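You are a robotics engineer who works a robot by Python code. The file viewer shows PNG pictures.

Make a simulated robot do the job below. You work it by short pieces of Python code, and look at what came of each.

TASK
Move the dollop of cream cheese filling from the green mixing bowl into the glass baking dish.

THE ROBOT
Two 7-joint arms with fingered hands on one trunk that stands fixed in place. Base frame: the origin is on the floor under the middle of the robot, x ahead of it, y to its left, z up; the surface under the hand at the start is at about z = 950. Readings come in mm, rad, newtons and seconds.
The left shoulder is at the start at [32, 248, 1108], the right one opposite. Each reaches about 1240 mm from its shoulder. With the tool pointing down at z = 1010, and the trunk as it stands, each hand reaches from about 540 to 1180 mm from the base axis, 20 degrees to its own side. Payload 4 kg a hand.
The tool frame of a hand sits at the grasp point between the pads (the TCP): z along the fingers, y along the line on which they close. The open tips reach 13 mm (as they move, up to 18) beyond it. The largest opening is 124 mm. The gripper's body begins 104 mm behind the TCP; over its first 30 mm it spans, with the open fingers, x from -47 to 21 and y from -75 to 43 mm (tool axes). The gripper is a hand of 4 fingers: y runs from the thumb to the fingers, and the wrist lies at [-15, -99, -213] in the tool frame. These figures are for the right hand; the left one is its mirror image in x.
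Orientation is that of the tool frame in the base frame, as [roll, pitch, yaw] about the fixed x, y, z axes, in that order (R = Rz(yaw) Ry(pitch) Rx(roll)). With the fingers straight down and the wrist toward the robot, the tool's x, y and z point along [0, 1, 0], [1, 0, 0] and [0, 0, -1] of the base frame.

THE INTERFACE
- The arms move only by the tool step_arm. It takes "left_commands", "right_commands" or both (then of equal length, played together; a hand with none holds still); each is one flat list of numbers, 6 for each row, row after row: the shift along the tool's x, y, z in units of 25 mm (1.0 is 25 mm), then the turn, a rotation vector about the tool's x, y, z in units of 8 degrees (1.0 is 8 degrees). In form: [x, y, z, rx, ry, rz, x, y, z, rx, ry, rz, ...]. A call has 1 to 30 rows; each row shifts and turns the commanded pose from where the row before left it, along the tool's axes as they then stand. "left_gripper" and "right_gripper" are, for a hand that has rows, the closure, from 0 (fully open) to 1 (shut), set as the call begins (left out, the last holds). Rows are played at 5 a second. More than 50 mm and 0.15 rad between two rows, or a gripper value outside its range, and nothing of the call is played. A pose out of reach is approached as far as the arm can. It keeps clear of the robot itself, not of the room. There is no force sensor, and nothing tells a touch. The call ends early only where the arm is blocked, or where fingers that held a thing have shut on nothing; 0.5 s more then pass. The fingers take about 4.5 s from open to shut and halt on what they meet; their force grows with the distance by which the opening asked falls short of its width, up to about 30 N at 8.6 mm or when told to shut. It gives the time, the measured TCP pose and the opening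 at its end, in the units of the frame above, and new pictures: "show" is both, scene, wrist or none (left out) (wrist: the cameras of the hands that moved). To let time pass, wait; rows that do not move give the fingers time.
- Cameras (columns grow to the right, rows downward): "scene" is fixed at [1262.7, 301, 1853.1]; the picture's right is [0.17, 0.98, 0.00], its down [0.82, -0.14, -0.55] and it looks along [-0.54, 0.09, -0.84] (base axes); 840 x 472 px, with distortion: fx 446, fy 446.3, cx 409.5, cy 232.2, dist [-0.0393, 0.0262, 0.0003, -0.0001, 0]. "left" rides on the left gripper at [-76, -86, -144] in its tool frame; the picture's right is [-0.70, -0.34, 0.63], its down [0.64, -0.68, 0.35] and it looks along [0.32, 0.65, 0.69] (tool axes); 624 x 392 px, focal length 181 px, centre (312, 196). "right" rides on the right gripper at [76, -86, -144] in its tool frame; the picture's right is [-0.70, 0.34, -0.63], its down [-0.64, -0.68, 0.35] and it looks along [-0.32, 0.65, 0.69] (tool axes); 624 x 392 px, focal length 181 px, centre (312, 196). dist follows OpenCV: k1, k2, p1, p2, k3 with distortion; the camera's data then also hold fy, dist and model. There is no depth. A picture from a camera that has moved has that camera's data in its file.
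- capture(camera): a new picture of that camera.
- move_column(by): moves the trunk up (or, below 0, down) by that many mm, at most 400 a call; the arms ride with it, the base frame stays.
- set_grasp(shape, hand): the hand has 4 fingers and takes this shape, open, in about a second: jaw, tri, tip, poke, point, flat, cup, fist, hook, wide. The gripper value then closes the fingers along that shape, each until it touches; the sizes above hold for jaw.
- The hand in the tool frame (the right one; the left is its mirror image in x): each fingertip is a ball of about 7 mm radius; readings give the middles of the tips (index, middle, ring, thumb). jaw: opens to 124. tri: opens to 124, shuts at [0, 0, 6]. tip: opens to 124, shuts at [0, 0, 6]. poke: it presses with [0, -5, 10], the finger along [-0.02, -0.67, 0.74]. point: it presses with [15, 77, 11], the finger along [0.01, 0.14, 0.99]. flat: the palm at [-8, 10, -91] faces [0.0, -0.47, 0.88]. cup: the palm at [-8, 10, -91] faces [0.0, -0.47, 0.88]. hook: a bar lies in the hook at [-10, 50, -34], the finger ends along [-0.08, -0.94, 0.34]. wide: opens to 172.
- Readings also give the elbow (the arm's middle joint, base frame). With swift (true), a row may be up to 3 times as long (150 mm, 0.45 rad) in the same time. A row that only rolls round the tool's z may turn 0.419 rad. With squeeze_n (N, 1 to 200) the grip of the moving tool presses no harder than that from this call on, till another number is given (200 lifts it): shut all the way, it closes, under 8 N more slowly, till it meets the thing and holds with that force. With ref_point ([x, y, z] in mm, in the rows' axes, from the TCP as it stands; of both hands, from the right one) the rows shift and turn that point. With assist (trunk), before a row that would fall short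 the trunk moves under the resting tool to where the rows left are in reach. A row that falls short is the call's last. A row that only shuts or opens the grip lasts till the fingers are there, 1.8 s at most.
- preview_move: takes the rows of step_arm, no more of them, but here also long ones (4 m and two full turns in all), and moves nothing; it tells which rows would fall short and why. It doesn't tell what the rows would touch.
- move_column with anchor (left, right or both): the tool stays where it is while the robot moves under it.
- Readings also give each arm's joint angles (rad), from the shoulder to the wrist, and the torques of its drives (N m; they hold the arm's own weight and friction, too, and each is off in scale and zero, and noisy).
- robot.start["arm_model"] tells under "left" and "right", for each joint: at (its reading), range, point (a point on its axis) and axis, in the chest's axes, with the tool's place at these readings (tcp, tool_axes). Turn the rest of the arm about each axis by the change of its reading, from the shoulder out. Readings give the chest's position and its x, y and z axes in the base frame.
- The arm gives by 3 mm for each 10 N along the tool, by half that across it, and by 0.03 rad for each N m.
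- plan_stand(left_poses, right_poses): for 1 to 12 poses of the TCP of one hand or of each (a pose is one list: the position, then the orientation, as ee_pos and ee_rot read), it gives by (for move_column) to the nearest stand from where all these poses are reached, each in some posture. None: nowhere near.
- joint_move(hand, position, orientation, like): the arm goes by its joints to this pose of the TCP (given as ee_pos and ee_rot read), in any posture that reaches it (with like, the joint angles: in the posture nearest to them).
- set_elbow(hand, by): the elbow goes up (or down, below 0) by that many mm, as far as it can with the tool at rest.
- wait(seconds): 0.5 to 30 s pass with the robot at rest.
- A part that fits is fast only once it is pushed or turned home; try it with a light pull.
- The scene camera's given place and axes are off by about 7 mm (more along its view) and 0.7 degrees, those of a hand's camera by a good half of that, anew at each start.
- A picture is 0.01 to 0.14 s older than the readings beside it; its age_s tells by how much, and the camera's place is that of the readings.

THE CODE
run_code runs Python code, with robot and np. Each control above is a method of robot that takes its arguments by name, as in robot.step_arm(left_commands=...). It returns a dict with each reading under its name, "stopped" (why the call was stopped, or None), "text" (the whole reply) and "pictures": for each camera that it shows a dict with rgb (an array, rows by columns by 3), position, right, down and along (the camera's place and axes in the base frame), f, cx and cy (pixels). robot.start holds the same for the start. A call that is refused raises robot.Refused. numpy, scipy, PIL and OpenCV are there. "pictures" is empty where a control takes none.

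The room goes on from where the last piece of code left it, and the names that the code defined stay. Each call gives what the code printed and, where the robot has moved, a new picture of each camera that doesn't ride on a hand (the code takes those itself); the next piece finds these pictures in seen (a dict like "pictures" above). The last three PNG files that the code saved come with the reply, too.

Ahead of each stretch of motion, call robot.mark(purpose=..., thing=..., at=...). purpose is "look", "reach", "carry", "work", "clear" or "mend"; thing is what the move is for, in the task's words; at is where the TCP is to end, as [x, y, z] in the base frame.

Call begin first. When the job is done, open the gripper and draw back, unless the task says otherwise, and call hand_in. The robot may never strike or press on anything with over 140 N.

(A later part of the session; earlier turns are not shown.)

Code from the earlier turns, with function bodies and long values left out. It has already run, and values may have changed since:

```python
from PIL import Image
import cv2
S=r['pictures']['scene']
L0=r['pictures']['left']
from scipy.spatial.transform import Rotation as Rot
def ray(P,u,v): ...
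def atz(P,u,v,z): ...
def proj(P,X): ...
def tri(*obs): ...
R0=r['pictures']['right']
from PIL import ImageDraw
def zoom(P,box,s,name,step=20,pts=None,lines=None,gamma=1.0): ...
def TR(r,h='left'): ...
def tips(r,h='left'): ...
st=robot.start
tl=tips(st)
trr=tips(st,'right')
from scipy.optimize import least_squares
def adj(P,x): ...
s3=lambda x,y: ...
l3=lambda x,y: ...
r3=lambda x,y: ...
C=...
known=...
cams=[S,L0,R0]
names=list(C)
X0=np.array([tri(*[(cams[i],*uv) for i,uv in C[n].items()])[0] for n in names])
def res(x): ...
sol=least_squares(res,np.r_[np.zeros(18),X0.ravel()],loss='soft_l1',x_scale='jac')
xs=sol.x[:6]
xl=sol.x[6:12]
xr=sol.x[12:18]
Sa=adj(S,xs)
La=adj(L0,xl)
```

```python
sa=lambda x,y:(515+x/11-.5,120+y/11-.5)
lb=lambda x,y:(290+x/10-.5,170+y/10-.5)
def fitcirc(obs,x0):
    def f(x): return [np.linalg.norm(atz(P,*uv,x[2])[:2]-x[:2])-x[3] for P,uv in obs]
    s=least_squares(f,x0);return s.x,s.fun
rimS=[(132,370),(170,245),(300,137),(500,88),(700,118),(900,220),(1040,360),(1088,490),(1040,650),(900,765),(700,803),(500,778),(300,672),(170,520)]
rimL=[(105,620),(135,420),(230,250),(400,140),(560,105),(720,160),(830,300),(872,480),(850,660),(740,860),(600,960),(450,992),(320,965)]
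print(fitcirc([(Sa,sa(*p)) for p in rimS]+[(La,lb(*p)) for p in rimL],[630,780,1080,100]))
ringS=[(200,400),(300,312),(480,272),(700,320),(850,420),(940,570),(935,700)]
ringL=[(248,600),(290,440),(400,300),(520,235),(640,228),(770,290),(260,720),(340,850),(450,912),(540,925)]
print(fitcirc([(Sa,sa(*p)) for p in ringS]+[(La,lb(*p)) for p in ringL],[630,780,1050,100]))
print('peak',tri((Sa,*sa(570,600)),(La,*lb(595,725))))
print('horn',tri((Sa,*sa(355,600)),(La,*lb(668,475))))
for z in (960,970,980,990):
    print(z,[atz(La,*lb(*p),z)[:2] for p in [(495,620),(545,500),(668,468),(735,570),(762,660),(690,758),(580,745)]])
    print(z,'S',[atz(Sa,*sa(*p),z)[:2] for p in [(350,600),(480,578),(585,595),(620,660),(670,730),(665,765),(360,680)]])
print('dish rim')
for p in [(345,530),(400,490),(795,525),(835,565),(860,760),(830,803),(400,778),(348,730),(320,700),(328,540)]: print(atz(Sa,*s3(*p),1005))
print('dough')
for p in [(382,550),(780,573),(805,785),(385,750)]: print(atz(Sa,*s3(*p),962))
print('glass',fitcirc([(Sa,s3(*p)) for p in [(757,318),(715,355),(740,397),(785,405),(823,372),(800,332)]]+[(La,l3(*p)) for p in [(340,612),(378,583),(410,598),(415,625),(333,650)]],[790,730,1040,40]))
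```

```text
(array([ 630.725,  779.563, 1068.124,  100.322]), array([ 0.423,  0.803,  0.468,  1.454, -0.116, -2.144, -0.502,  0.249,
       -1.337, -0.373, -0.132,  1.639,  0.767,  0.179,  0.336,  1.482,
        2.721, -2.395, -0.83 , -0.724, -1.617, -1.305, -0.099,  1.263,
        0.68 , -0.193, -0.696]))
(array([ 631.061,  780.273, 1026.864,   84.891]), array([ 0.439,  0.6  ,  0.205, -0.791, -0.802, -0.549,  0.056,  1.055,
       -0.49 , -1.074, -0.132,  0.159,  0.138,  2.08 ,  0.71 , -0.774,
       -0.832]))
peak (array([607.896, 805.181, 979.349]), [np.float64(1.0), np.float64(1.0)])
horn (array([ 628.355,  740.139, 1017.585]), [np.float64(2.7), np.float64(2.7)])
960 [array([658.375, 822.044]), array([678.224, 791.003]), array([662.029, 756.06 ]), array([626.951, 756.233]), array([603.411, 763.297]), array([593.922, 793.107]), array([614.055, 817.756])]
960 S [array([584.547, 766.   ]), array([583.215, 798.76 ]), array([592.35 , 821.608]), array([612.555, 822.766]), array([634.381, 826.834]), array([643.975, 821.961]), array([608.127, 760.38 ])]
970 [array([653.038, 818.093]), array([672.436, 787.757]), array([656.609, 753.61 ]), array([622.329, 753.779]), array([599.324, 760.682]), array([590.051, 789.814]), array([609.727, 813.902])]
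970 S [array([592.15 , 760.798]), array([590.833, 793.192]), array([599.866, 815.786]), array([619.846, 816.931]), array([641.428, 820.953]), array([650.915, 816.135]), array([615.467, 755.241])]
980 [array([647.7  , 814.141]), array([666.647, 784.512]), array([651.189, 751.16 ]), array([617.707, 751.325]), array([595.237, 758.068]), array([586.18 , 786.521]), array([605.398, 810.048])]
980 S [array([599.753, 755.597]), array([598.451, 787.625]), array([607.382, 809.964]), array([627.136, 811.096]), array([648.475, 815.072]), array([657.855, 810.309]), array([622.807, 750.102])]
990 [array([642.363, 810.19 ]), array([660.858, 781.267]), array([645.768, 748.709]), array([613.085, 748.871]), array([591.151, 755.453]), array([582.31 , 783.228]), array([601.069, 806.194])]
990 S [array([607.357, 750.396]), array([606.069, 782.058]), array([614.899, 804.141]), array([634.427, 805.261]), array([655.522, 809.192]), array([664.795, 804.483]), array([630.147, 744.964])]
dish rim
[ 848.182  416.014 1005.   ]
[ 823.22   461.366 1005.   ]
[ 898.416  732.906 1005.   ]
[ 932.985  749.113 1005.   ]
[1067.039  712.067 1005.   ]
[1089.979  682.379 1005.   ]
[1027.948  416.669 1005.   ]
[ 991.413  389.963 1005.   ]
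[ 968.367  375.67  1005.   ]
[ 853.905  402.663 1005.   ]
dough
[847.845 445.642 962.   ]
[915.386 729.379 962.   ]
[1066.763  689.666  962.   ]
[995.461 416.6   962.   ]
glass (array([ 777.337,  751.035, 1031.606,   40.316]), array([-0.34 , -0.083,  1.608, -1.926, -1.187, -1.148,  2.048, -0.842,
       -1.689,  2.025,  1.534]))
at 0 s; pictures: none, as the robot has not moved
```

```python
Bc=np.array([631,780.])
sil=np.array([sa(*p) for p in [(132,370),(170,245),(300,137),(500,88),(700,118),(900,220),(1040,360),(1088,490),(1040,650),(900,765),(790,865),(700,925),(620,948),(520,953),(400,925),(290,860),(215,780),(172,680),(162,560)]],np.float32)
th=np.linspace(0,2*np.pi,73)
def circ(c,z,r): return np.stack([c[0]+r*np.cos(th),c[1]+r*np.sin(th),np.full_like(th,z)],1)
for z in range(947,1070,10):
    for rr in range(110,10,-1):
        if all(cv2.pointPolygonTest(sil,tuple(map(float,p)),True)>-.3 for p in proj(Sa,circ(Bc,z,rr))): print(z,rr);break
def Rdown(a,tilt=0):
    a=np.radians(a);y=np.array([np.cos(a),np.sin(a),0]);z=np.array([0,0,-1.]);return np.stack([np.cross(y,z),y,z],1)@Rot.from_rotvec([np.radians(tilt),0,0]).as_matrix()
def rows_from(poses):
    out=[]
    for (p0,Ra_),(p1,Rb_) in zip(poses[:-1],poses[1:]):
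        out+=list(Ra_.T@(p1-p0)/25)+list(Rot.from_matrix(Ra_.T@Rb_).as_rotvec()/np.radians(8))
    return [float(v) for v in out]
def ease(n,a=.25):
    t=(np.arange(n)+.5)/n; v=np.minimum(1,np.minimum(t,1-t)/a); return np.r_[0,np.cumsum(v)/v.sum()]
def line(p0,R0_,p1,R1_,n):
    rv=Rot.from_matrix(R0_.T@R1_).as_rotvec();p1=np.array(p1,float)
    return [(p0+(p1-p0)*s,R0_@Rot.from_rotvec(rv*s).as_matrix()) for s in ease(n)]
p,R=TR(st)
for a in (75,90):
    Rg=Rdown(a)
    ps=[(p,R)]+[(np.array(q,float),Rg) for q in [(628,782,1110),(628,782,965),(628,782,1130),(945,630,1100),(945,630,990)]]
    print(a,robot.preview_move(left_commands=rows_from(ps))['text'])
```

```text
947 46
957 54
967 62
977 70
987 76
997 79
1007 81
1017 84
1027 86
1037 88
1047 91
1057 93
1067 96
75 every row is in reach
left fingertips at the last pose, as now bent (base frame): [[969.0, 692.0, 988.0], [953.0, 697.0, 988.0], [936.0, 702.0, 993.0], [925.0, 561.0, 992.0]]
90 every row is in reach
left fingertips at the last pose, as now bent (base frame): [[951.0, 697.0, 988.0], [934.0, 697.0, 988.0], [917.0, 698.0, 993.0], [943.0, 559.0, 992.0]]
at 0 s; pictures: scene
```

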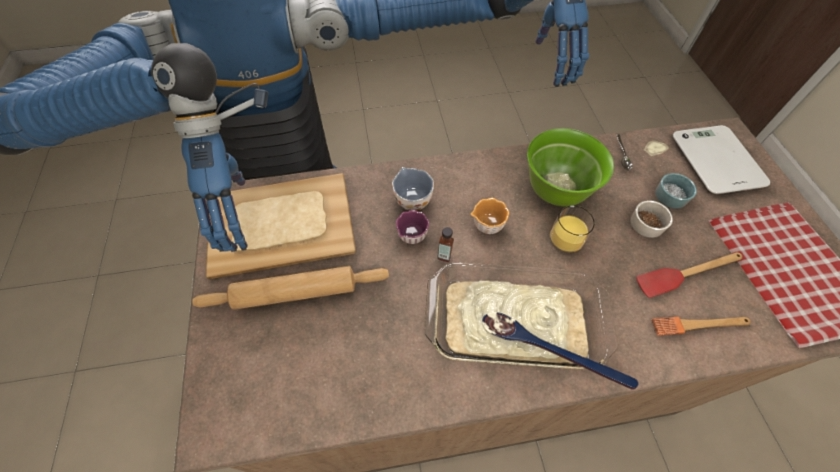

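```python
p0,R0_=TR(st)
# left camera correction, kept in the tool frame
cl_t=R0_.T@xl[:3]; cl_r=R0_.T@xl[3:]
def Lcam(r,P=None):
    p,R=TR(r); P=P or r['pictures']['left']; return adj(P,np.r_[R@cl_t,R@cl_r])
def go(poses,grip=None,show='both',**k):
    a=dict(left_commands=rows_from(poses),show=show,**k)
    if grip is not None:a['left_gripper']=grip
    r=robot.step_arm(**a)
    for n in ('stopped','clock','left_ee_pos','left_ee_rot','left_opening','left_fingertips','left_joint angles','left_joint torques','left_elbow'):print(n,r[n])
    return r
Rg=Rdown(80)
tgt=[629,781,1110]
robot.mark(purpose='reach',thing='dollop of cream cheese filling',at=tgt)
r1=go(line(p0,R0_,tgt,Rg,13),grip=0.32)
L1=Lcam(r1,robot.capture(camera='left')['pictures']['left'])
zoom(L1,(0,0,624,392),2,'a.png',0)
c=proj(L1,[628,782,965])[0].astype(int)
zoom(L1,(c[0]-50,c[1]-50,c[0]+50,c[1]+50),10,'b.png',10,gamma=.8);print(c)
```

```text
stopped None
clock 3.9
left_ee_pos [628.1, 780.6, 1111.8]
left_ee_rot [-3.138, -0.004, 2.962]
left_opening 83.7
left_fingertips [[-8.4, 49.0, 4.9], [9.4, 49.5, 4.1], [25.5, 50.2, -0.3], [0.6, -49.8, 4.1]]
left_joint angles [-0.23, 1.869, 0.504, 1.628, 1.21, -1.688, 1.506]
left_joint torques [20.99, 37.98, 18.57, -5.3, -1.15, -0.25, 0.76]
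left_elbow [121.8, 740.3, 1257.3]
[379 250]
at 4 s; pictures: scene, a.png, b.png
```

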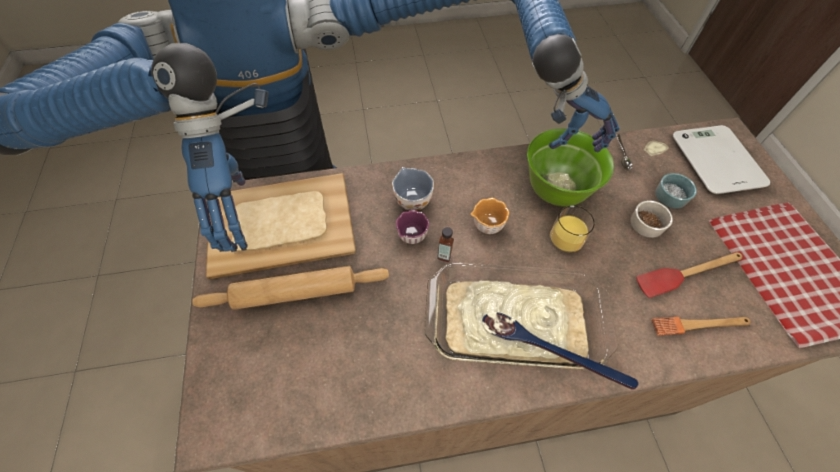

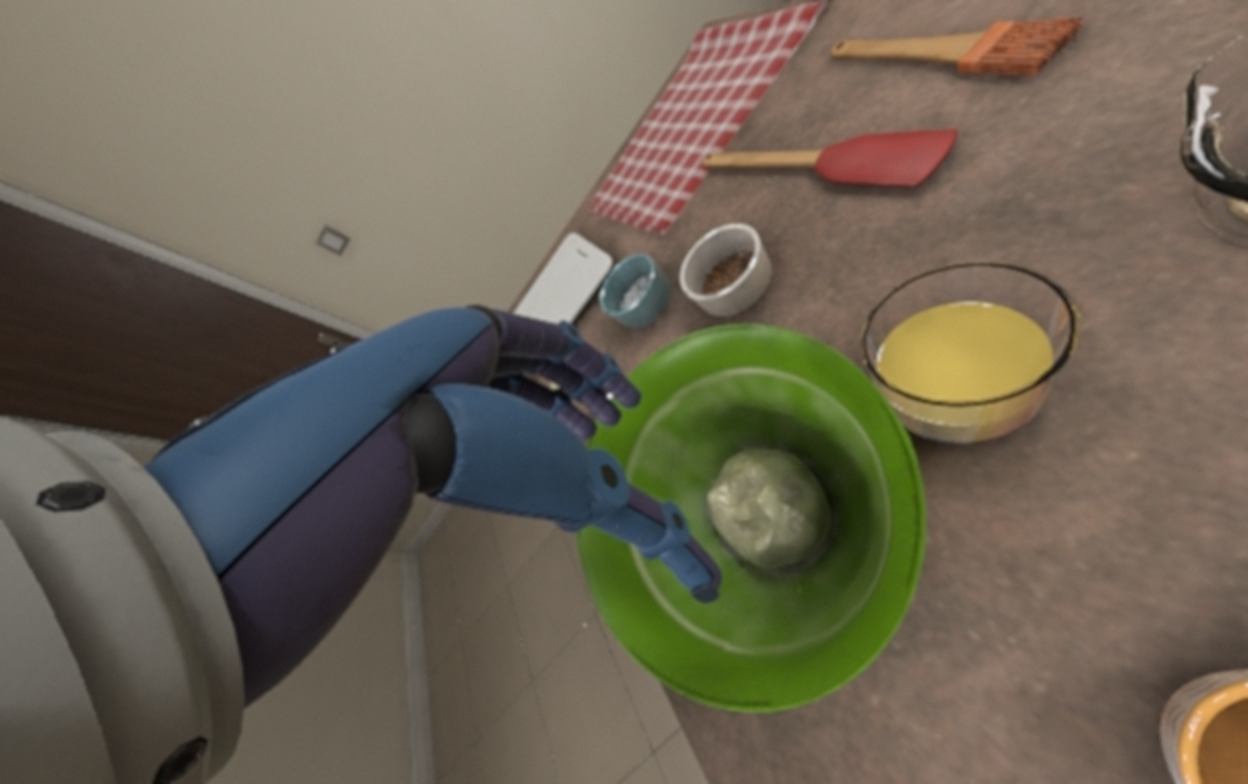

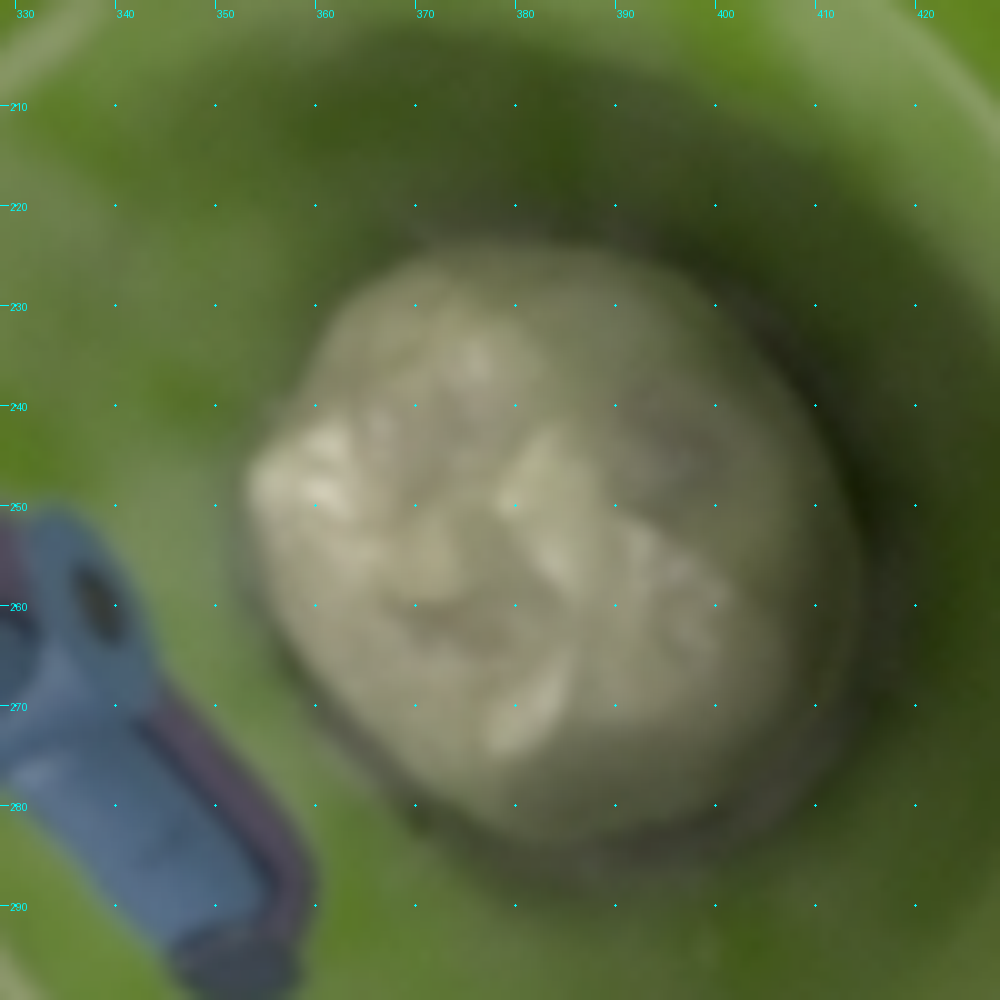

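```python
l1=lambda x,y:(329+x/10-.5,200+y/10-.5)
o1=[(248,480),(295,415),(335,310),(430,252),(540,240),(660,262),(750,335),(820,440),(862,560),(860,660),(800,750),(700,815),(560,842),(450,810),(360,725),(280,620)]
for z in (955,962,970):
    Q=np.array([atz(L1,*l1(*p),z)[:2] for p in o1]);print(z,Q.round(0).tolist(),cv2.fitEllipse(Q.astype(np.float32)))
h=lambda x,y:(x/2-.5,y/2-.5)
rim1=[(640,365),(740,323),(830,348),(900,420),(927,520),(900,625),(830,693),(750,713),(670,688),(605,620),(578,545)]
print(fitcirc([(Sa,sa(*p)) for p in rimS]+[(La,lb(*p)) for p in rimL]+[(L1,h(*p)) for p in rim1],[630,780,1080,100]))
print('peak',tri((Sa,*sa(570,600)),(La,*lb(595,725)),(L1,*l1(300,485))))
print('horn',tri((La,*lb(660,490)),(L1,*l1(640,540))))
print('ridge',tri((La,*lb(722,590)),(L1,*l1(510,740)),(Sa,*sa(360,605))))
# top-down rectified views
def ortho(P,c,z,half=70,s=4):
    g=np.linspace(-half,half,2*half*s);X,Y=np.meshgrid(c[0]+g,c[1]-g)
    uv=proj(P,np.stack([X.ravel(),Y.ravel(),np.full(X.size,z)],1)).reshape(len(g),len(g),2).astype(np.float32)
    a=cv2.remap(P['rgb'],uv[...,0],uv[...,1],cv2.INTER_CUBIC);a=(255*(a/255.)**.75).astype(np.uint8)
    a[::10*s,::10*s]=[0,255,255];cv2.circle(a,(half*s,half*s),3,(255,0,0));return a
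Image.fromarray(np.vstack([np.hstack([ortho(P,Bc,z,60) for P in (Sa,La,L1)]) for z in (962,982)])).save('a.png')
S1=adj(seen['scene'],xs)
zoom(S1,(520,50,650,210),7,'b.png',10,proj(S1,tips(r1)),gamma=.8)
```

```text
955 [[596.0, 821.0], [610.0, 823.0], [628.0, 830.0], [647.0, 825.0], [662.0, 812.0], [672.0, 796.0], [672.0, 778.0], [667.0, 761.0], [659.0, 747.0], [648.0, 738.0], [633.0, 735.0], [616.0, 738.0], [597.0, 747.0], [587.0, 761.0], [584.0, 779.0], [584.0, 800.0]] ((627.471923828125, 782.3448486328125), (90.61172485351562, 95.5036849975586), 14.580900192260742)
962 [[598.0, 817.0], [612.0, 819.0], [630.0, 827.0], [648.0, 822.0], [662.0, 809.0], [672.0, 793.0], [673.0, 776.0], [668.0, 760.0], [659.0, 745.0], [649.0, 737.0], [634.0, 734.0], [618.0, 736.0], [599.0, 746.0], [589.0, 759.0], [586.0, 776.0], [586.0, 797.0]] ((628.783203125, 780.0755004882812), (88.50706481933594, 93.28535461425781), 14.580767631530762)
970 [[600.0, 814.0], [614.0, 816.0], [631.0, 823.0], [649.0, 818.0], [663.0, 806.0], [672.0, 790.0], [673.0, 774.0], [668.0, 758.0], [660.0, 744.0], [650.0, 735.0], [636.0, 733.0], [619.0, 735.0], [602.0, 744.0], [592.0, 757.0], [589.0, 774.0], [589.0, 794.0]] ((630.2817993164062, 777.48193359375), (86.10174560546875, 90.75015258789062), 14.580931663513184)
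(array([ 630.392,  779.205, 1068.413,  100.353]), array([-0.002,  0.223, -0.194,  0.846, -0.564, -2.326, -0.407,  0.539,
       -0.867,  0.152,  0.326,  1.949,  0.839, -0.019,  0.498,  1.63 ,
        2.786, -2.471, -1.038, -1.045, -2.004, -1.709, -0.484,  0.946,
        0.445, -0.333, -0.741, -0.582, -0.003, -1.167, -0.554,  0.01 ,
        0.318,  0.575,  1.355,  1.325,  0.763,  0.985]))
peak (array([608.226, 804.556, 978.956]), [np.float64(1.8), np.float64(0.5), np.float64(1.5)])
horn (array([643.181, 756.547, 989.246]), [np.float64(2.7), np.float64(2.7)])
ridge (array([610.533, 752.756, 990.935]), [np.float64(1.3), np.float64(0.8), np.float64(1.3)])
at 4 s; pictures: a.png, b.png
```

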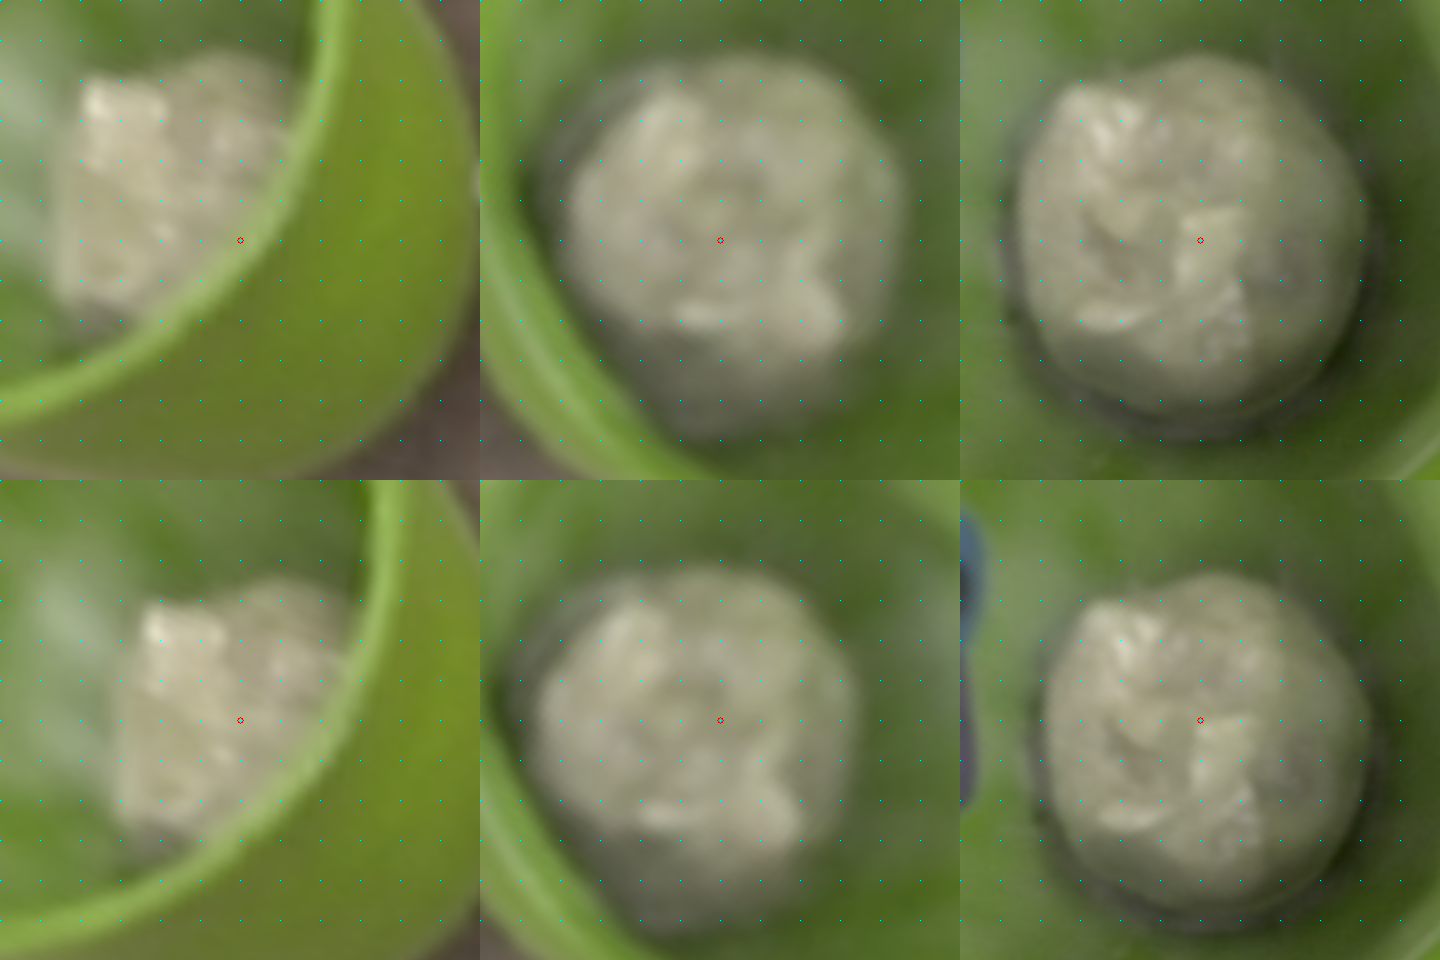

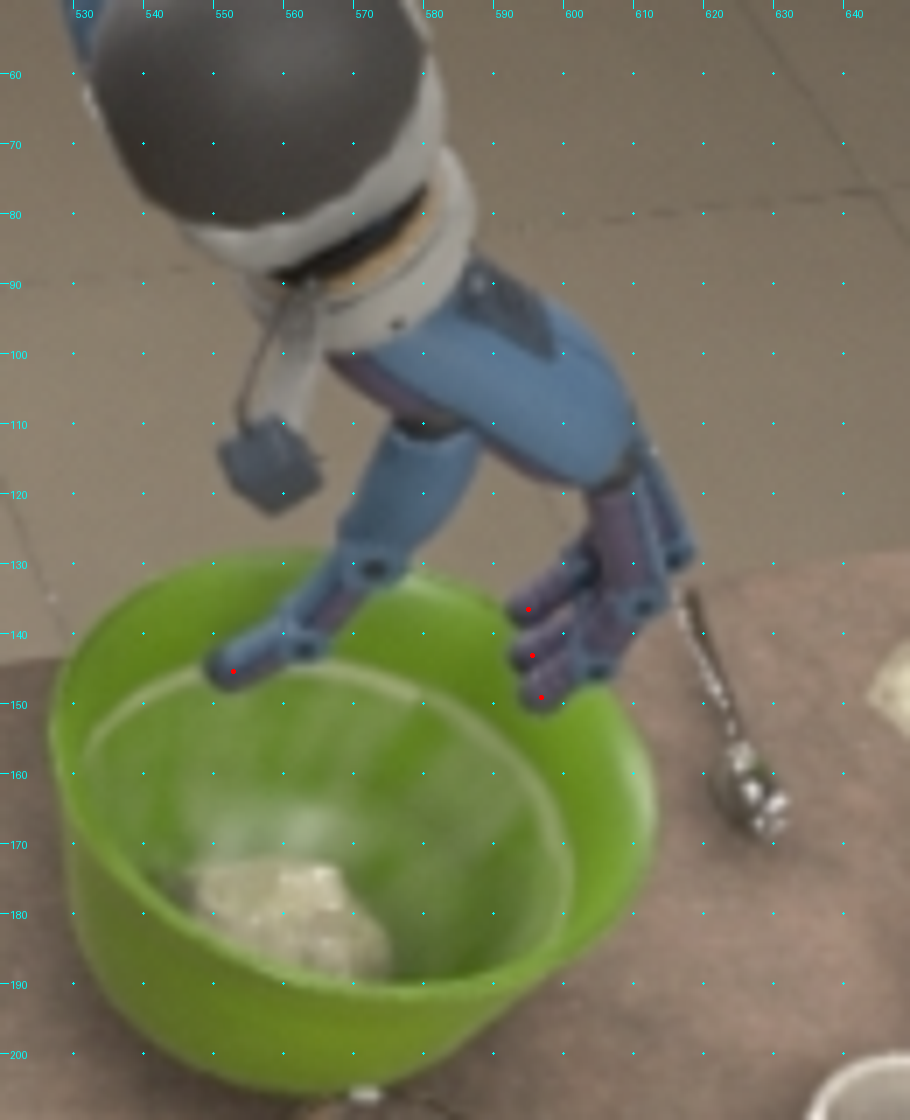

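```python
p1,R1=TR(r1)
def onplane(P,uv,xt):
    o,d=ray(P,*uv);o=R1.T@(o-p1);d=R1.T@d;return o+d*(xt-o[0])/d[0]
s7=lambda x,y:(520+x/7-.5,50+y/7-.5)
for n,uv,xt in [('iDIP',(600,672),-17),('iPIP',(645,607),-20),('iMCP',(612,480),-16),('mPIP',(680,555),5),('rDIP',(588,572),22),('tIP',(305,650),-8),('tMP',(375,568),-12)]:
    print(n,onplane(S1,s7(*uv),xt))
for n,a,b in [('iDIP',(600,672),(608,372)),('iPIP',(645,607),(568,330)),('tIP',(305,650),(678,522)),('tMP',(375,568),(608,475))]:
    X,e=tri((S1,*s7(*a)),(L1,*h(*b)));print(n,R1.T@(X-p1),e)
# right hand, seen from the back: x of the knuckles
pr,Rr=TR(st,'right')
for n,uv in [('iPIP',(485,600)),('mPIP',(350,668)),('rPIP',(230,640))]:
    o,d=ray(Sa,180+uv[0]/9-.5,160+uv[1]/9-.5);o=Rr.T@(o-pr);d=Rr.T@d;print(n,o+d*(80-o[1])/d[1])
zoom(L1,(230,140,380,310),6,'a.png',10,gamma=.7)
zoom(L1,(280,150,480,365),5,'b.png',0,lines=[proj(L1,circ(Bc,z,rr)) for z,rr in [(953,50),(975,66)]],gamma=.7)
zoom(Sa,(515,120,625,215),10,'c.png',0,lines=[proj(Sa,circ(Bc,z,rr)) for z,rr in [(947,46),(957,54),(967,62),(977,70),(987,76),(997,79),(1027,87)]],gamma=.6)
```

```text
iDIP [-17.     58.418 -16.276]
iPIP [-20.     60.05  -48.233]
iMCP [-16.     33.133 -96.243]
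mPIP [  5.     77.751 -45.818]
rDIP [ 22.     61.464 -21.144]
tIP [ -8.    -33.546 -15.021]
tMP [-12.    -24.079 -55.253]
iDIP [-4.763 65.944 -4.257] [np.float64(0.7), np.float64(0.7)]
iPIP [-16.061  62.311 -46.285] [np.float64(1.5), np.float64(1.5)]
tIP [ -8.055 -34.338 -14.953] [np.float64(0.8), np.float64(0.8)]
tMP [-11.755 -23.986 -54.955] [np.float64(0.1), np.float64(0.1)]
iPIP [ 17.033  80.    -69.411]
mPIP [-10.934  80.    -55.079]
rPIP [-26.432  80.    -68.128]
at 4 s; pictures: a.png, b.png, c.png
```

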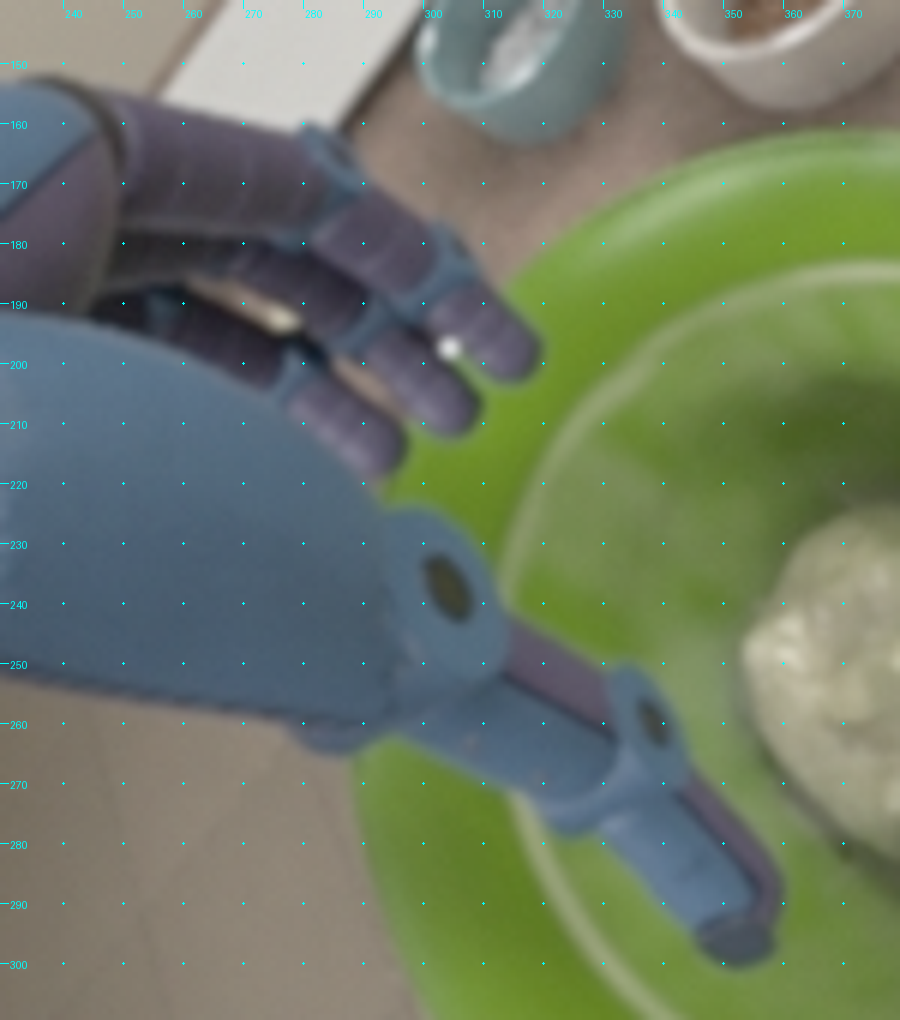

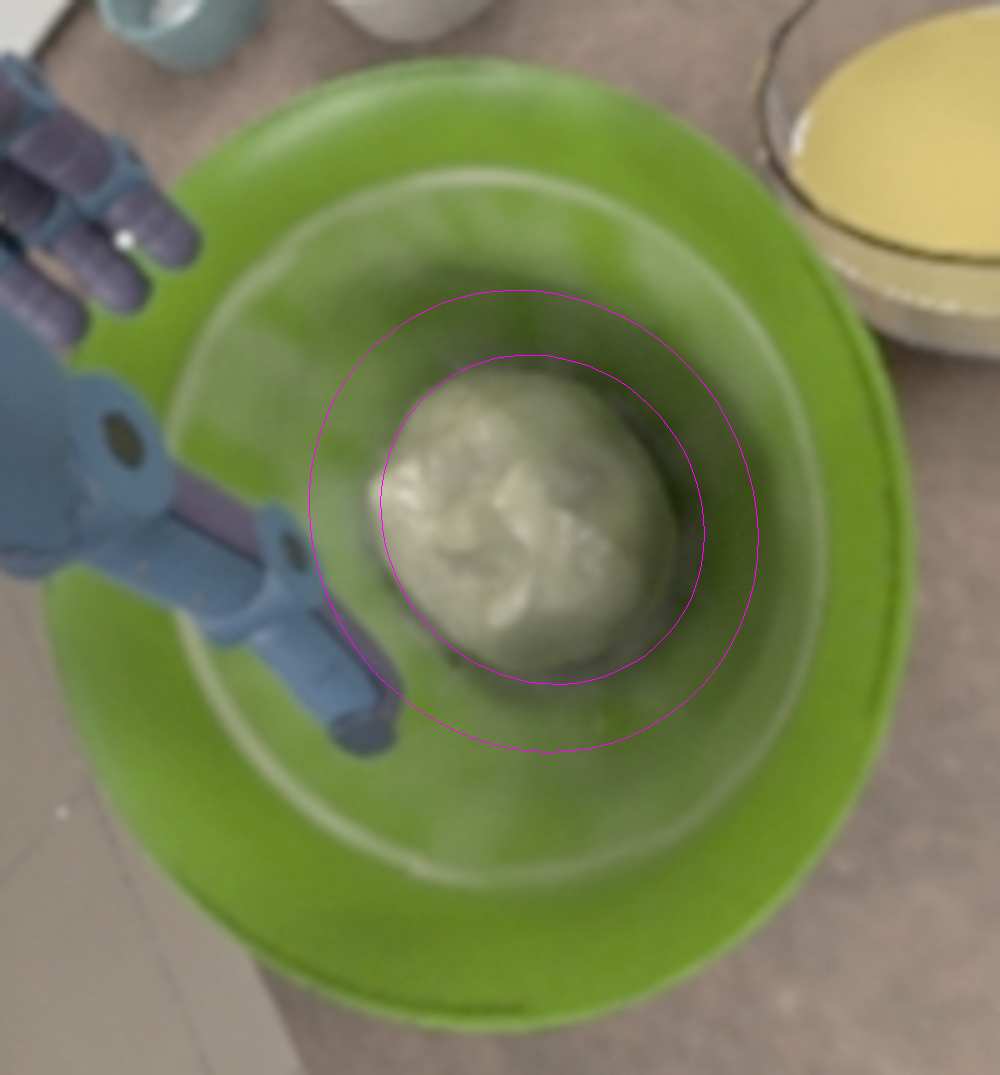

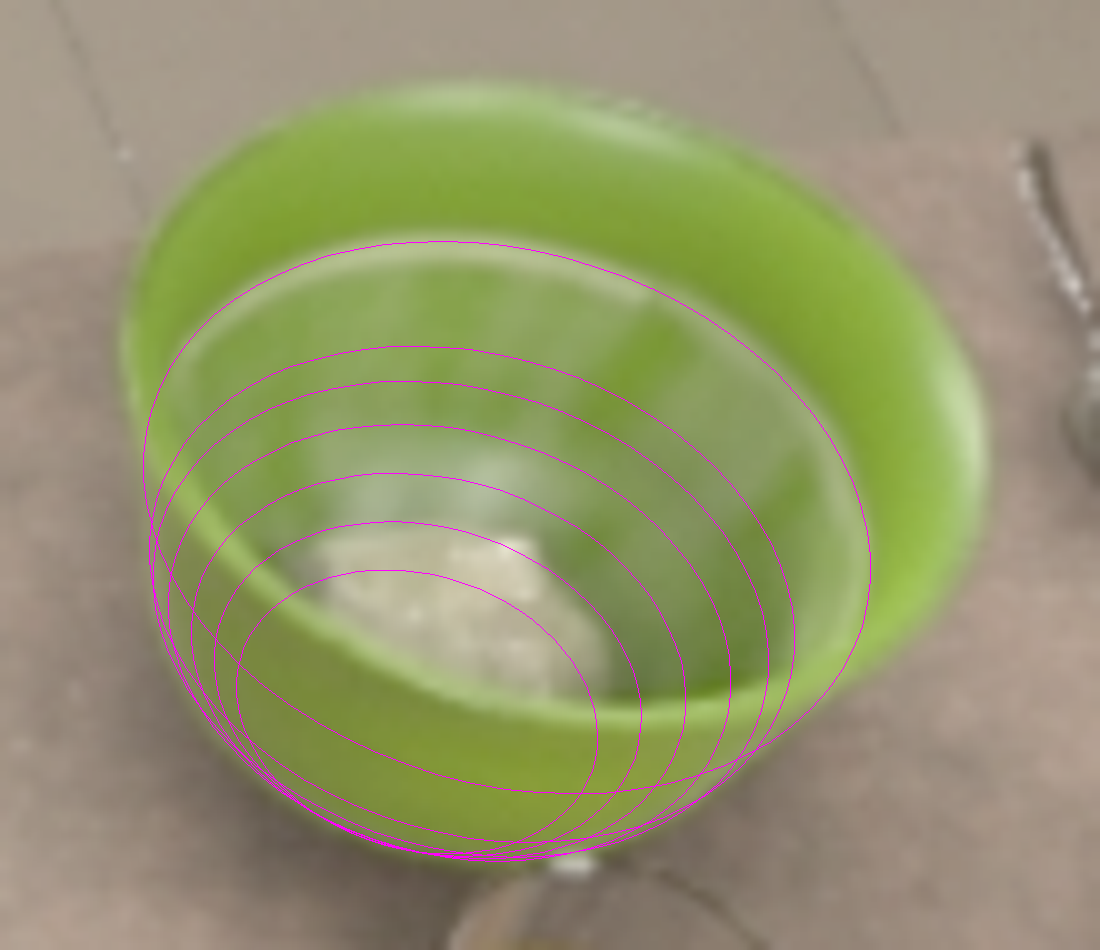

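```python
for a in (125,135,145):
    Rq=Rdown(a)
    ps=line(p1,R1,[631,778,1005],Rq,10)+[(np.array([631,778,972.]),Rq),(np.array([631,778,1120.]),Rq),(np.array([945,630,1090.]),Rdown(80)),(np.array([945,630,985.]),Rdown(80))]
    print(a,robot.preview_move(left_commands=rows_from(ps))['text'])
AM=st['arm_model']['left']
def fk(q,r):
    T=np.eye(4);pts=[];axs=[]
    for i in range(7):
        a=np.array(AM['axis'][i]);c=np.array(AM['point'][i]);Ri=Rot.from_rotvec(a/np.linalg.norm(a)*(q[i]-AM['at'][i])).as_matrix()
        pts.append(T[:3,:3]@c+T[:3,3]);axs.append(T[:3,:3]@a)
        Ti=np.eye(4);Ti[:3,:3]=Ri;Ti[:3,3]=c-Ri@c;T=T@Ti
    Cx=np.array(r['chest axes']).T;c0=np.array(r['chest position'])
    return Cx@(T[:3,:3]@AM['tcp']+T[:3,3])+c0,Cx@T[:3,:3]@np.array(AM['tool_axes']).T,np.array(pts)@Cx.T+c0,np.array(axs)@Cx.T
def ik(p,R,q0,r):
    def f(q):
        a,b,_,_=fk(q,r);return np.r_[a-p,300*Rot.from_matrix(b.T@R).as_rotvec(),2*(q-q0)]
    return least_squares(f,q0).x
q=np.array(r1['left_joint angles']);print(fk(q,r1)[0])
for pp,a in [([631,778,1005],135),([631,778,975],135),([631,778,1120],135),([945,630,1090],80),([945,630,985],80)]:
    q=ik(np.array(pp,float),Rdown(a),q,r1);print(q,fk(q,r1)[2][[3,5]].round(0).tolist())
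```

```text
125 every row is in reach
left fingertips at the last pose, as now bent (base frame): [[962.0, 677.0, 982.0], [945.0, 680.0, 983.0], [930.0, 683.0, 987.0], [937.0, 581.0, 983.0]]
135 every row is in reach
left fingertips at the last pose, as now bent (base frame): [[962.0, 677.0, 982.0], [945.0, 679.0, 983.0], [930.0, 683.0, 987.0], [937.0, 580.0, 983.0]]
145 every row is in reach
left fingertips at the last pose, as now bent (base frame): [[962.0, 677.0, 982.0], [945.0, 680.0, 983.0], [930.0, 683.0, 987.0], [937.0, 581.0, 983.0]]
[ 622.421  774.62  1118.804]
[-0.571  2.039  0.497  1.424  1.543 -1.898  2.404] [[214.0, 703.0, 1284.0], [690.0, 697.0, 1218.0]]
[-0.606  2.03   0.493  1.436  1.54  -1.862  2.428] [[217.0, 706.0, 1274.0], [690.0, 697.0, 1188.0]]
[-0.467  2.099  0.515  1.343  1.559 -2.018  2.299] [[209.0, 687.0, 1325.0], [690.0, 697.0, 1333.0]]
[-0.947  2.548  0.739  0.816  1.586 -1.439  1.481] [[432.0, 518.0, 1306.0], [913.0, 535.0, 1303.0]]
[-1.024  2.513  0.719  0.906  1.555 -1.346  1.597] [[437.0, 533.0, 1269.0], [913.0, 535.0, 1198.0]]
at 4 s; pictures: scene
```

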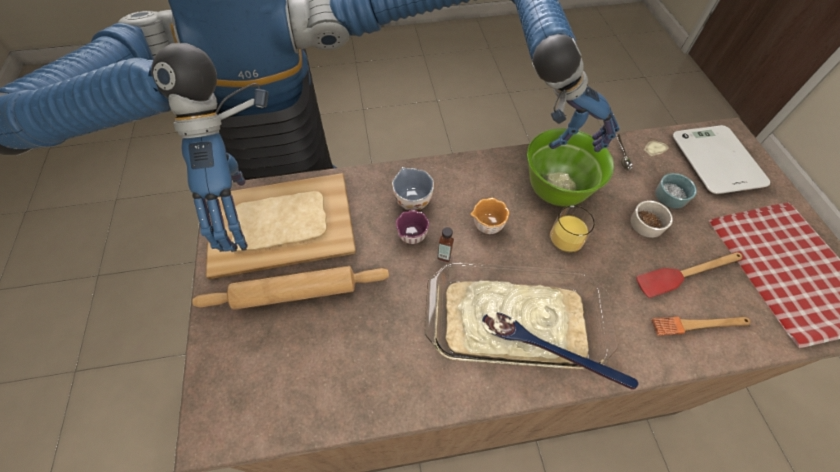

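```python
Rq=Rdown(130)
robot.mark(purpose='reach',thing='dollop of cream cheese filling',at=[631,778,976])
r2=go(line(p1,R1,[631,778,1004],Rq,11),grip=0.28)
def avg(cam,n=4):
    Ps=[robot.capture(camera=cam)['pictures'][cam] for _ in range(n)];P=dict(Ps[-1]);P['rgb']=np.mean([q['rgb'] for q in Ps],0).round().astype(np.uint8);return P
L2=Lcam(r2,avg('left',2));S2=adj(r2['pictures']['scene'],xs)
zoom(L2,(240,130,460,350),5,'a.png',10,gamma=.7)
zoom(S2,(500,90,640,220),7,'b.png',10,gamma=.8)
```

```text
stopped None
clock 6.5
left_ee_pos [632.6, 778.3, 1004.7]
left_ee_rot [-3.14, 0.01, -2.438]
left_opening 88.7
left_fingertips [[-8.6, 50.9, 5.0], [10.0, 51.7, 4.2], [24.6, 53.1, 0.6], [-0.3, -53.4, 6.4]]
left_joint angles [-0.443, 2.101, 0.307, 1.482, 1.597, -1.785, 2.363]
left_joint torques [27.39, 32.41, 16.14, -8.35, -1.03, -0.96, 0.81]
left_elbow [203.4, 692.2, 1322.8]
at 7 s; pictures: scene, a.png, b.png
```

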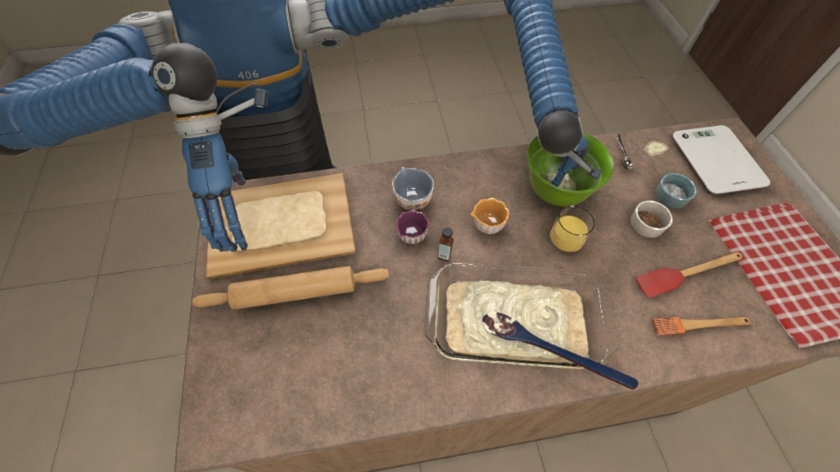

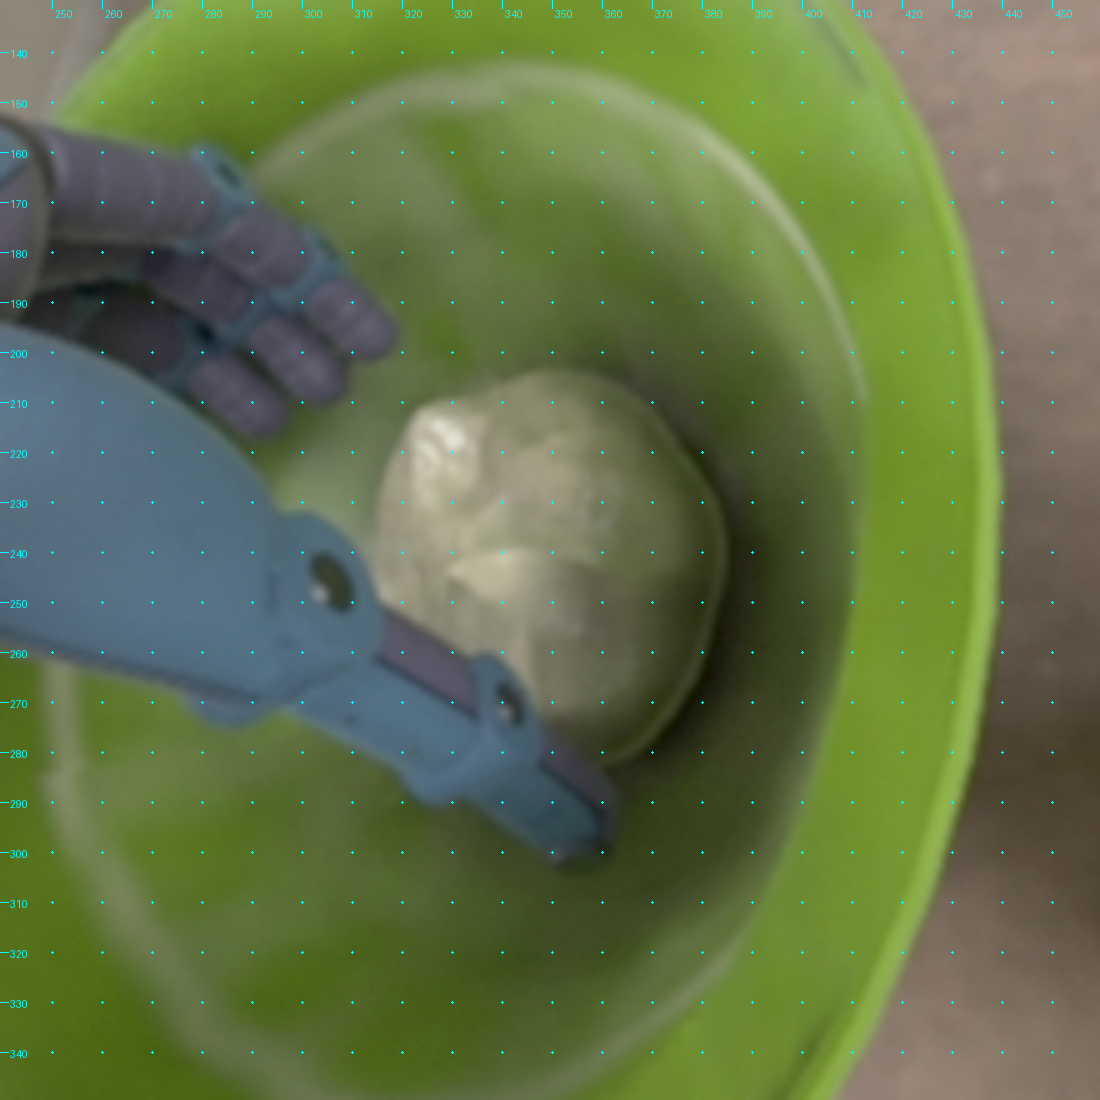

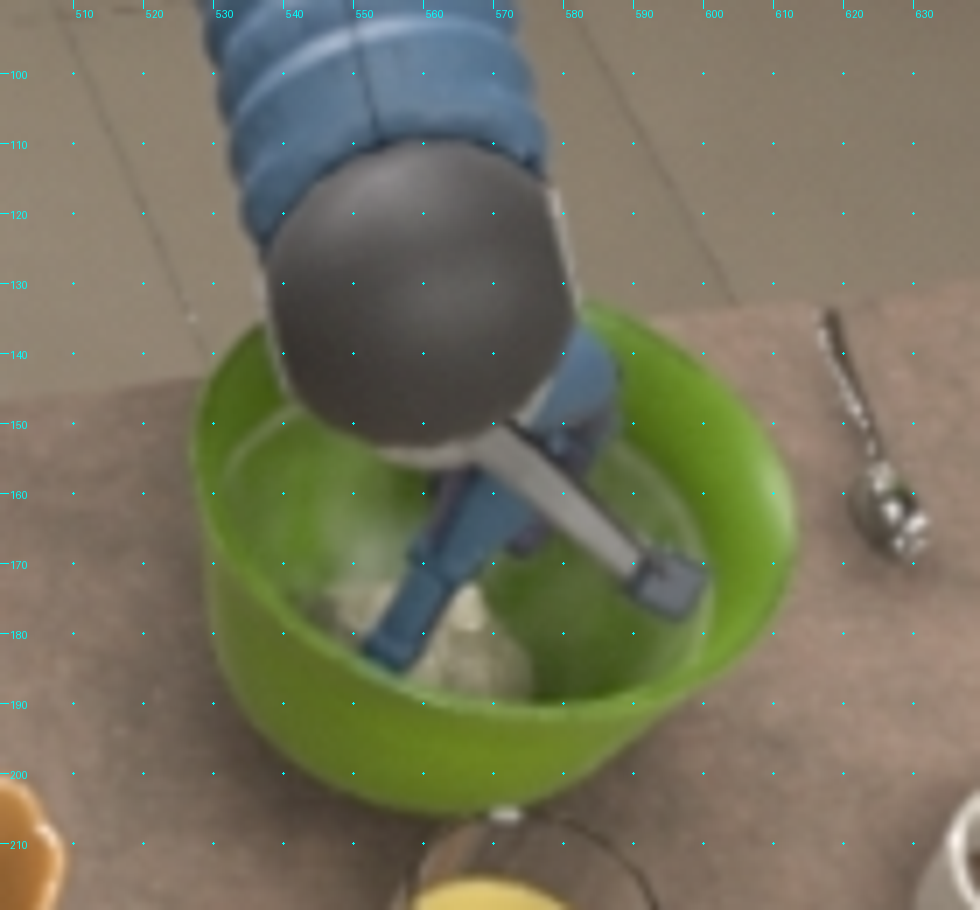

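```python
l2=lambda x,y:(240+x/5-.5,130+y/5-.5)
o2=[(375,560),(380,490),(410,415),(470,395),(540,368),(610,378),(670,425),(715,490),(729,560),(715,640),(680,710),(620,762)]
for z in (950,955,960,965,970):
    Q=np.array([atz(L2,*l2(*p),z)[:2] for p in o2]);Q1=np.array([atz(L1,*l1(*p),z)[:2] for p in o1]).astype(np.float32)
    print(z,Q.round(0).tolist(),[round(cv2.pointPolygonTest(Q1,tuple(map(float,q)),True),1) for q in Q])
print('peak',tri((Sa,*sa(570,600)),(La,*lb(595,725)),(L1,*l1(300,485)),(L2,*l2(432,435))))
print('centre peak',tri((L1,*l1(505,500)),(L2,*l2(455,572))))
Image.fromarray(np.vstack([np.hstack([ortho(P,Bc,z,60) for P in (La,L1,L2)]) for z in (955,975)])).save('a.png')
print(tips(r2))
```

```text
950 [[575.0, 774.0], [572.0, 794.0], [578.0, 816.0], [598.0, 822.0], [619.0, 829.0], [639.0, 826.0], [656.0, 814.0], [667.0, 800.0], [671.0, 785.0], [669.0, 768.0], [663.0, 753.0], [651.0, 740.0]] [-7.8, -9.9, -10.5, 1.6, 0.1, 3.3, 4.0, 2.9, 1.0, -0.6, -1.6, -1.6]
955 [[579.0, 774.0], [577.0, 793.0], [582.0, 814.0], [602.0, 820.0], [622.0, 827.0], [642.0, 824.0], [658.0, 813.0], [669.0, 799.0], [673.0, 784.0], [671.0, 768.0], [665.0, 753.0], [654.0, 741.0]] [-5.2, -7.4, -8.6, 1.2, 0.3, 2.1, 2.3, 1.1, -0.6, -1.8, -2.3, -1.5]
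960 [[584.0, 773.0], [581.0, 792.0], [587.0, 813.0], [605.0, 819.0], [625.0, 826.0], [644.0, 823.0], [660.0, 811.0], [671.0, 798.0], [674.0, 784.0], [673.0, 768.0], [667.0, 753.0], [656.0, 741.0]] [-2.5, -4.9, -6.8, 0.7, 0.5, 0.9, 0.6, -0.8, -2.1, -2.9, -3.0, -1.5]
965 [[588.0, 773.0], [585.0, 791.0], [591.0, 812.0], [609.0, 817.0], [628.0, 824.0], [647.0, 821.0], [662.0, 810.0], [672.0, 797.0], [676.0, 783.0], [675.0, 768.0], [669.0, 754.0], [658.0, 742.0]] [0.1, -2.4, -4.9, 0.3, 0.7, -0.2, -1.2, -2.6, -3.7, -4.0, -3.6, -1.4]
970 [[592.0, 773.0], [589.0, 790.0], [595.0, 810.0], [612.0, 816.0], [631.0, 822.0], [649.0, 819.0], [664.0, 809.0], [674.0, 796.0], [678.0, 782.0], [676.0, 767.0], [671.0, 754.0], [660.0, 742.0]] [2.7, 0.1, -3.1, -0.1, 0.9, -1.4, -2.9, -4.4, -5.3, -5.2, -4.3, -1.4]
peak (array([608.409, 804.203, 978.663]), [np.float64(2.2), np.float64(0.6), np.float64(1.0), np.float64(1.4)])
centre peak (array([635.781, 771.195, 999.434]), [np.float64(0.9), np.float64(0.9)])
[[ 606.271  822.703  999.705]
 [ 591.564  811.276 1000.318]
 [ 579.495  802.879 1003.769]
 [ 667.431  737.808  998.388]]
at 7 s; pictures: a.png
```

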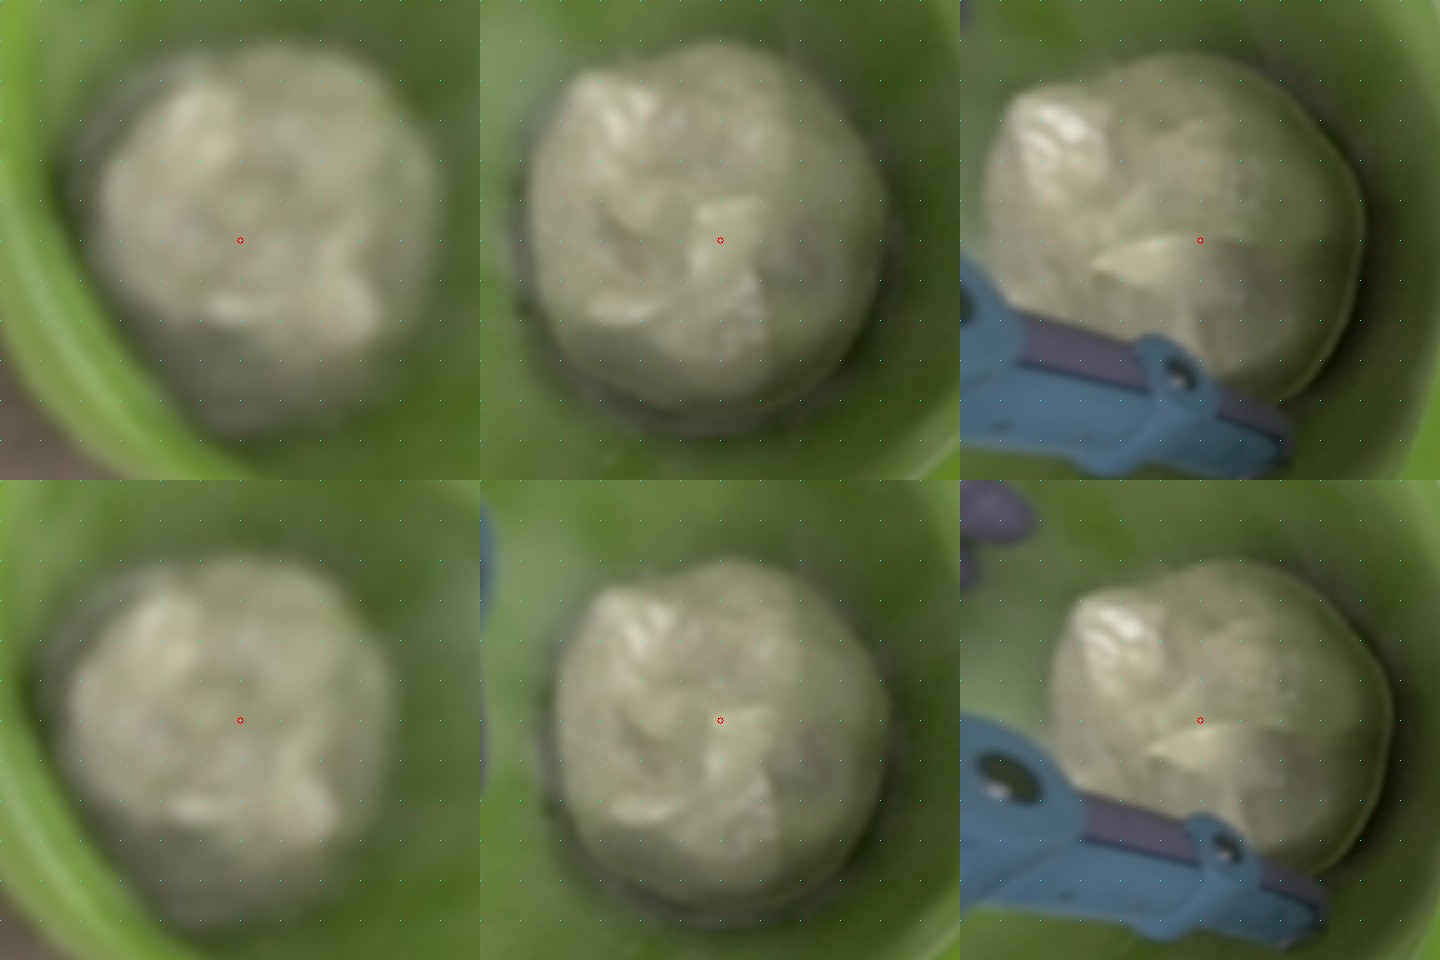

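```python
p2,R2=TR(r2)
r3=go(line(p2,R2,[630.5,779,974],Rq,6),grip=0.31)
L3=Lcam(r3);S3=adj(r3['pictures']['scene'],xs)
zoom(L3,(240,130,460,350),5,'a.png',10,gamma=.7,pts=proj(L3,np.array([[608.4,804.2,978.7],[635.8,771.2,999.4]])),lines=[proj(L3,circ([630.4,779.2],1068.4,100.3)),proj(L3,circ([629,780],957,45))])
zoom(S3,(500,90,640,220),7,'b.png',10,gamma=.8);print(tips(r3))
```

```text
stopped None
clock 8.2
left_ee_pos [629.3, 778.4, 979.5]
left_ee_rot [3.14, -0.008, -2.447]
left_opening 82.7
left_fingertips [[-8.1, 49.6, 4.6], [8.9, 49.8, 3.8], [25.1, 47.8, -0.1], [-0.2, -47.9, 4.6]]
left_joint angles [-0.478, 2.094, 0.305, 1.484, 1.595, -1.761, 2.365]
left_joint torques [20.16, 27.0, 11.79, -5.51, 0.32, -0.13, 0.68]
left_elbow [211.3, 690.4, 1310.9]
[[603.743 821.675 974.914]
 [590.56  810.951 975.851]
 [579.422 799.061 979.877]
 [660.08  741.707 974.822]]
at 8 s; pictures: scene, a.png, b.png
```

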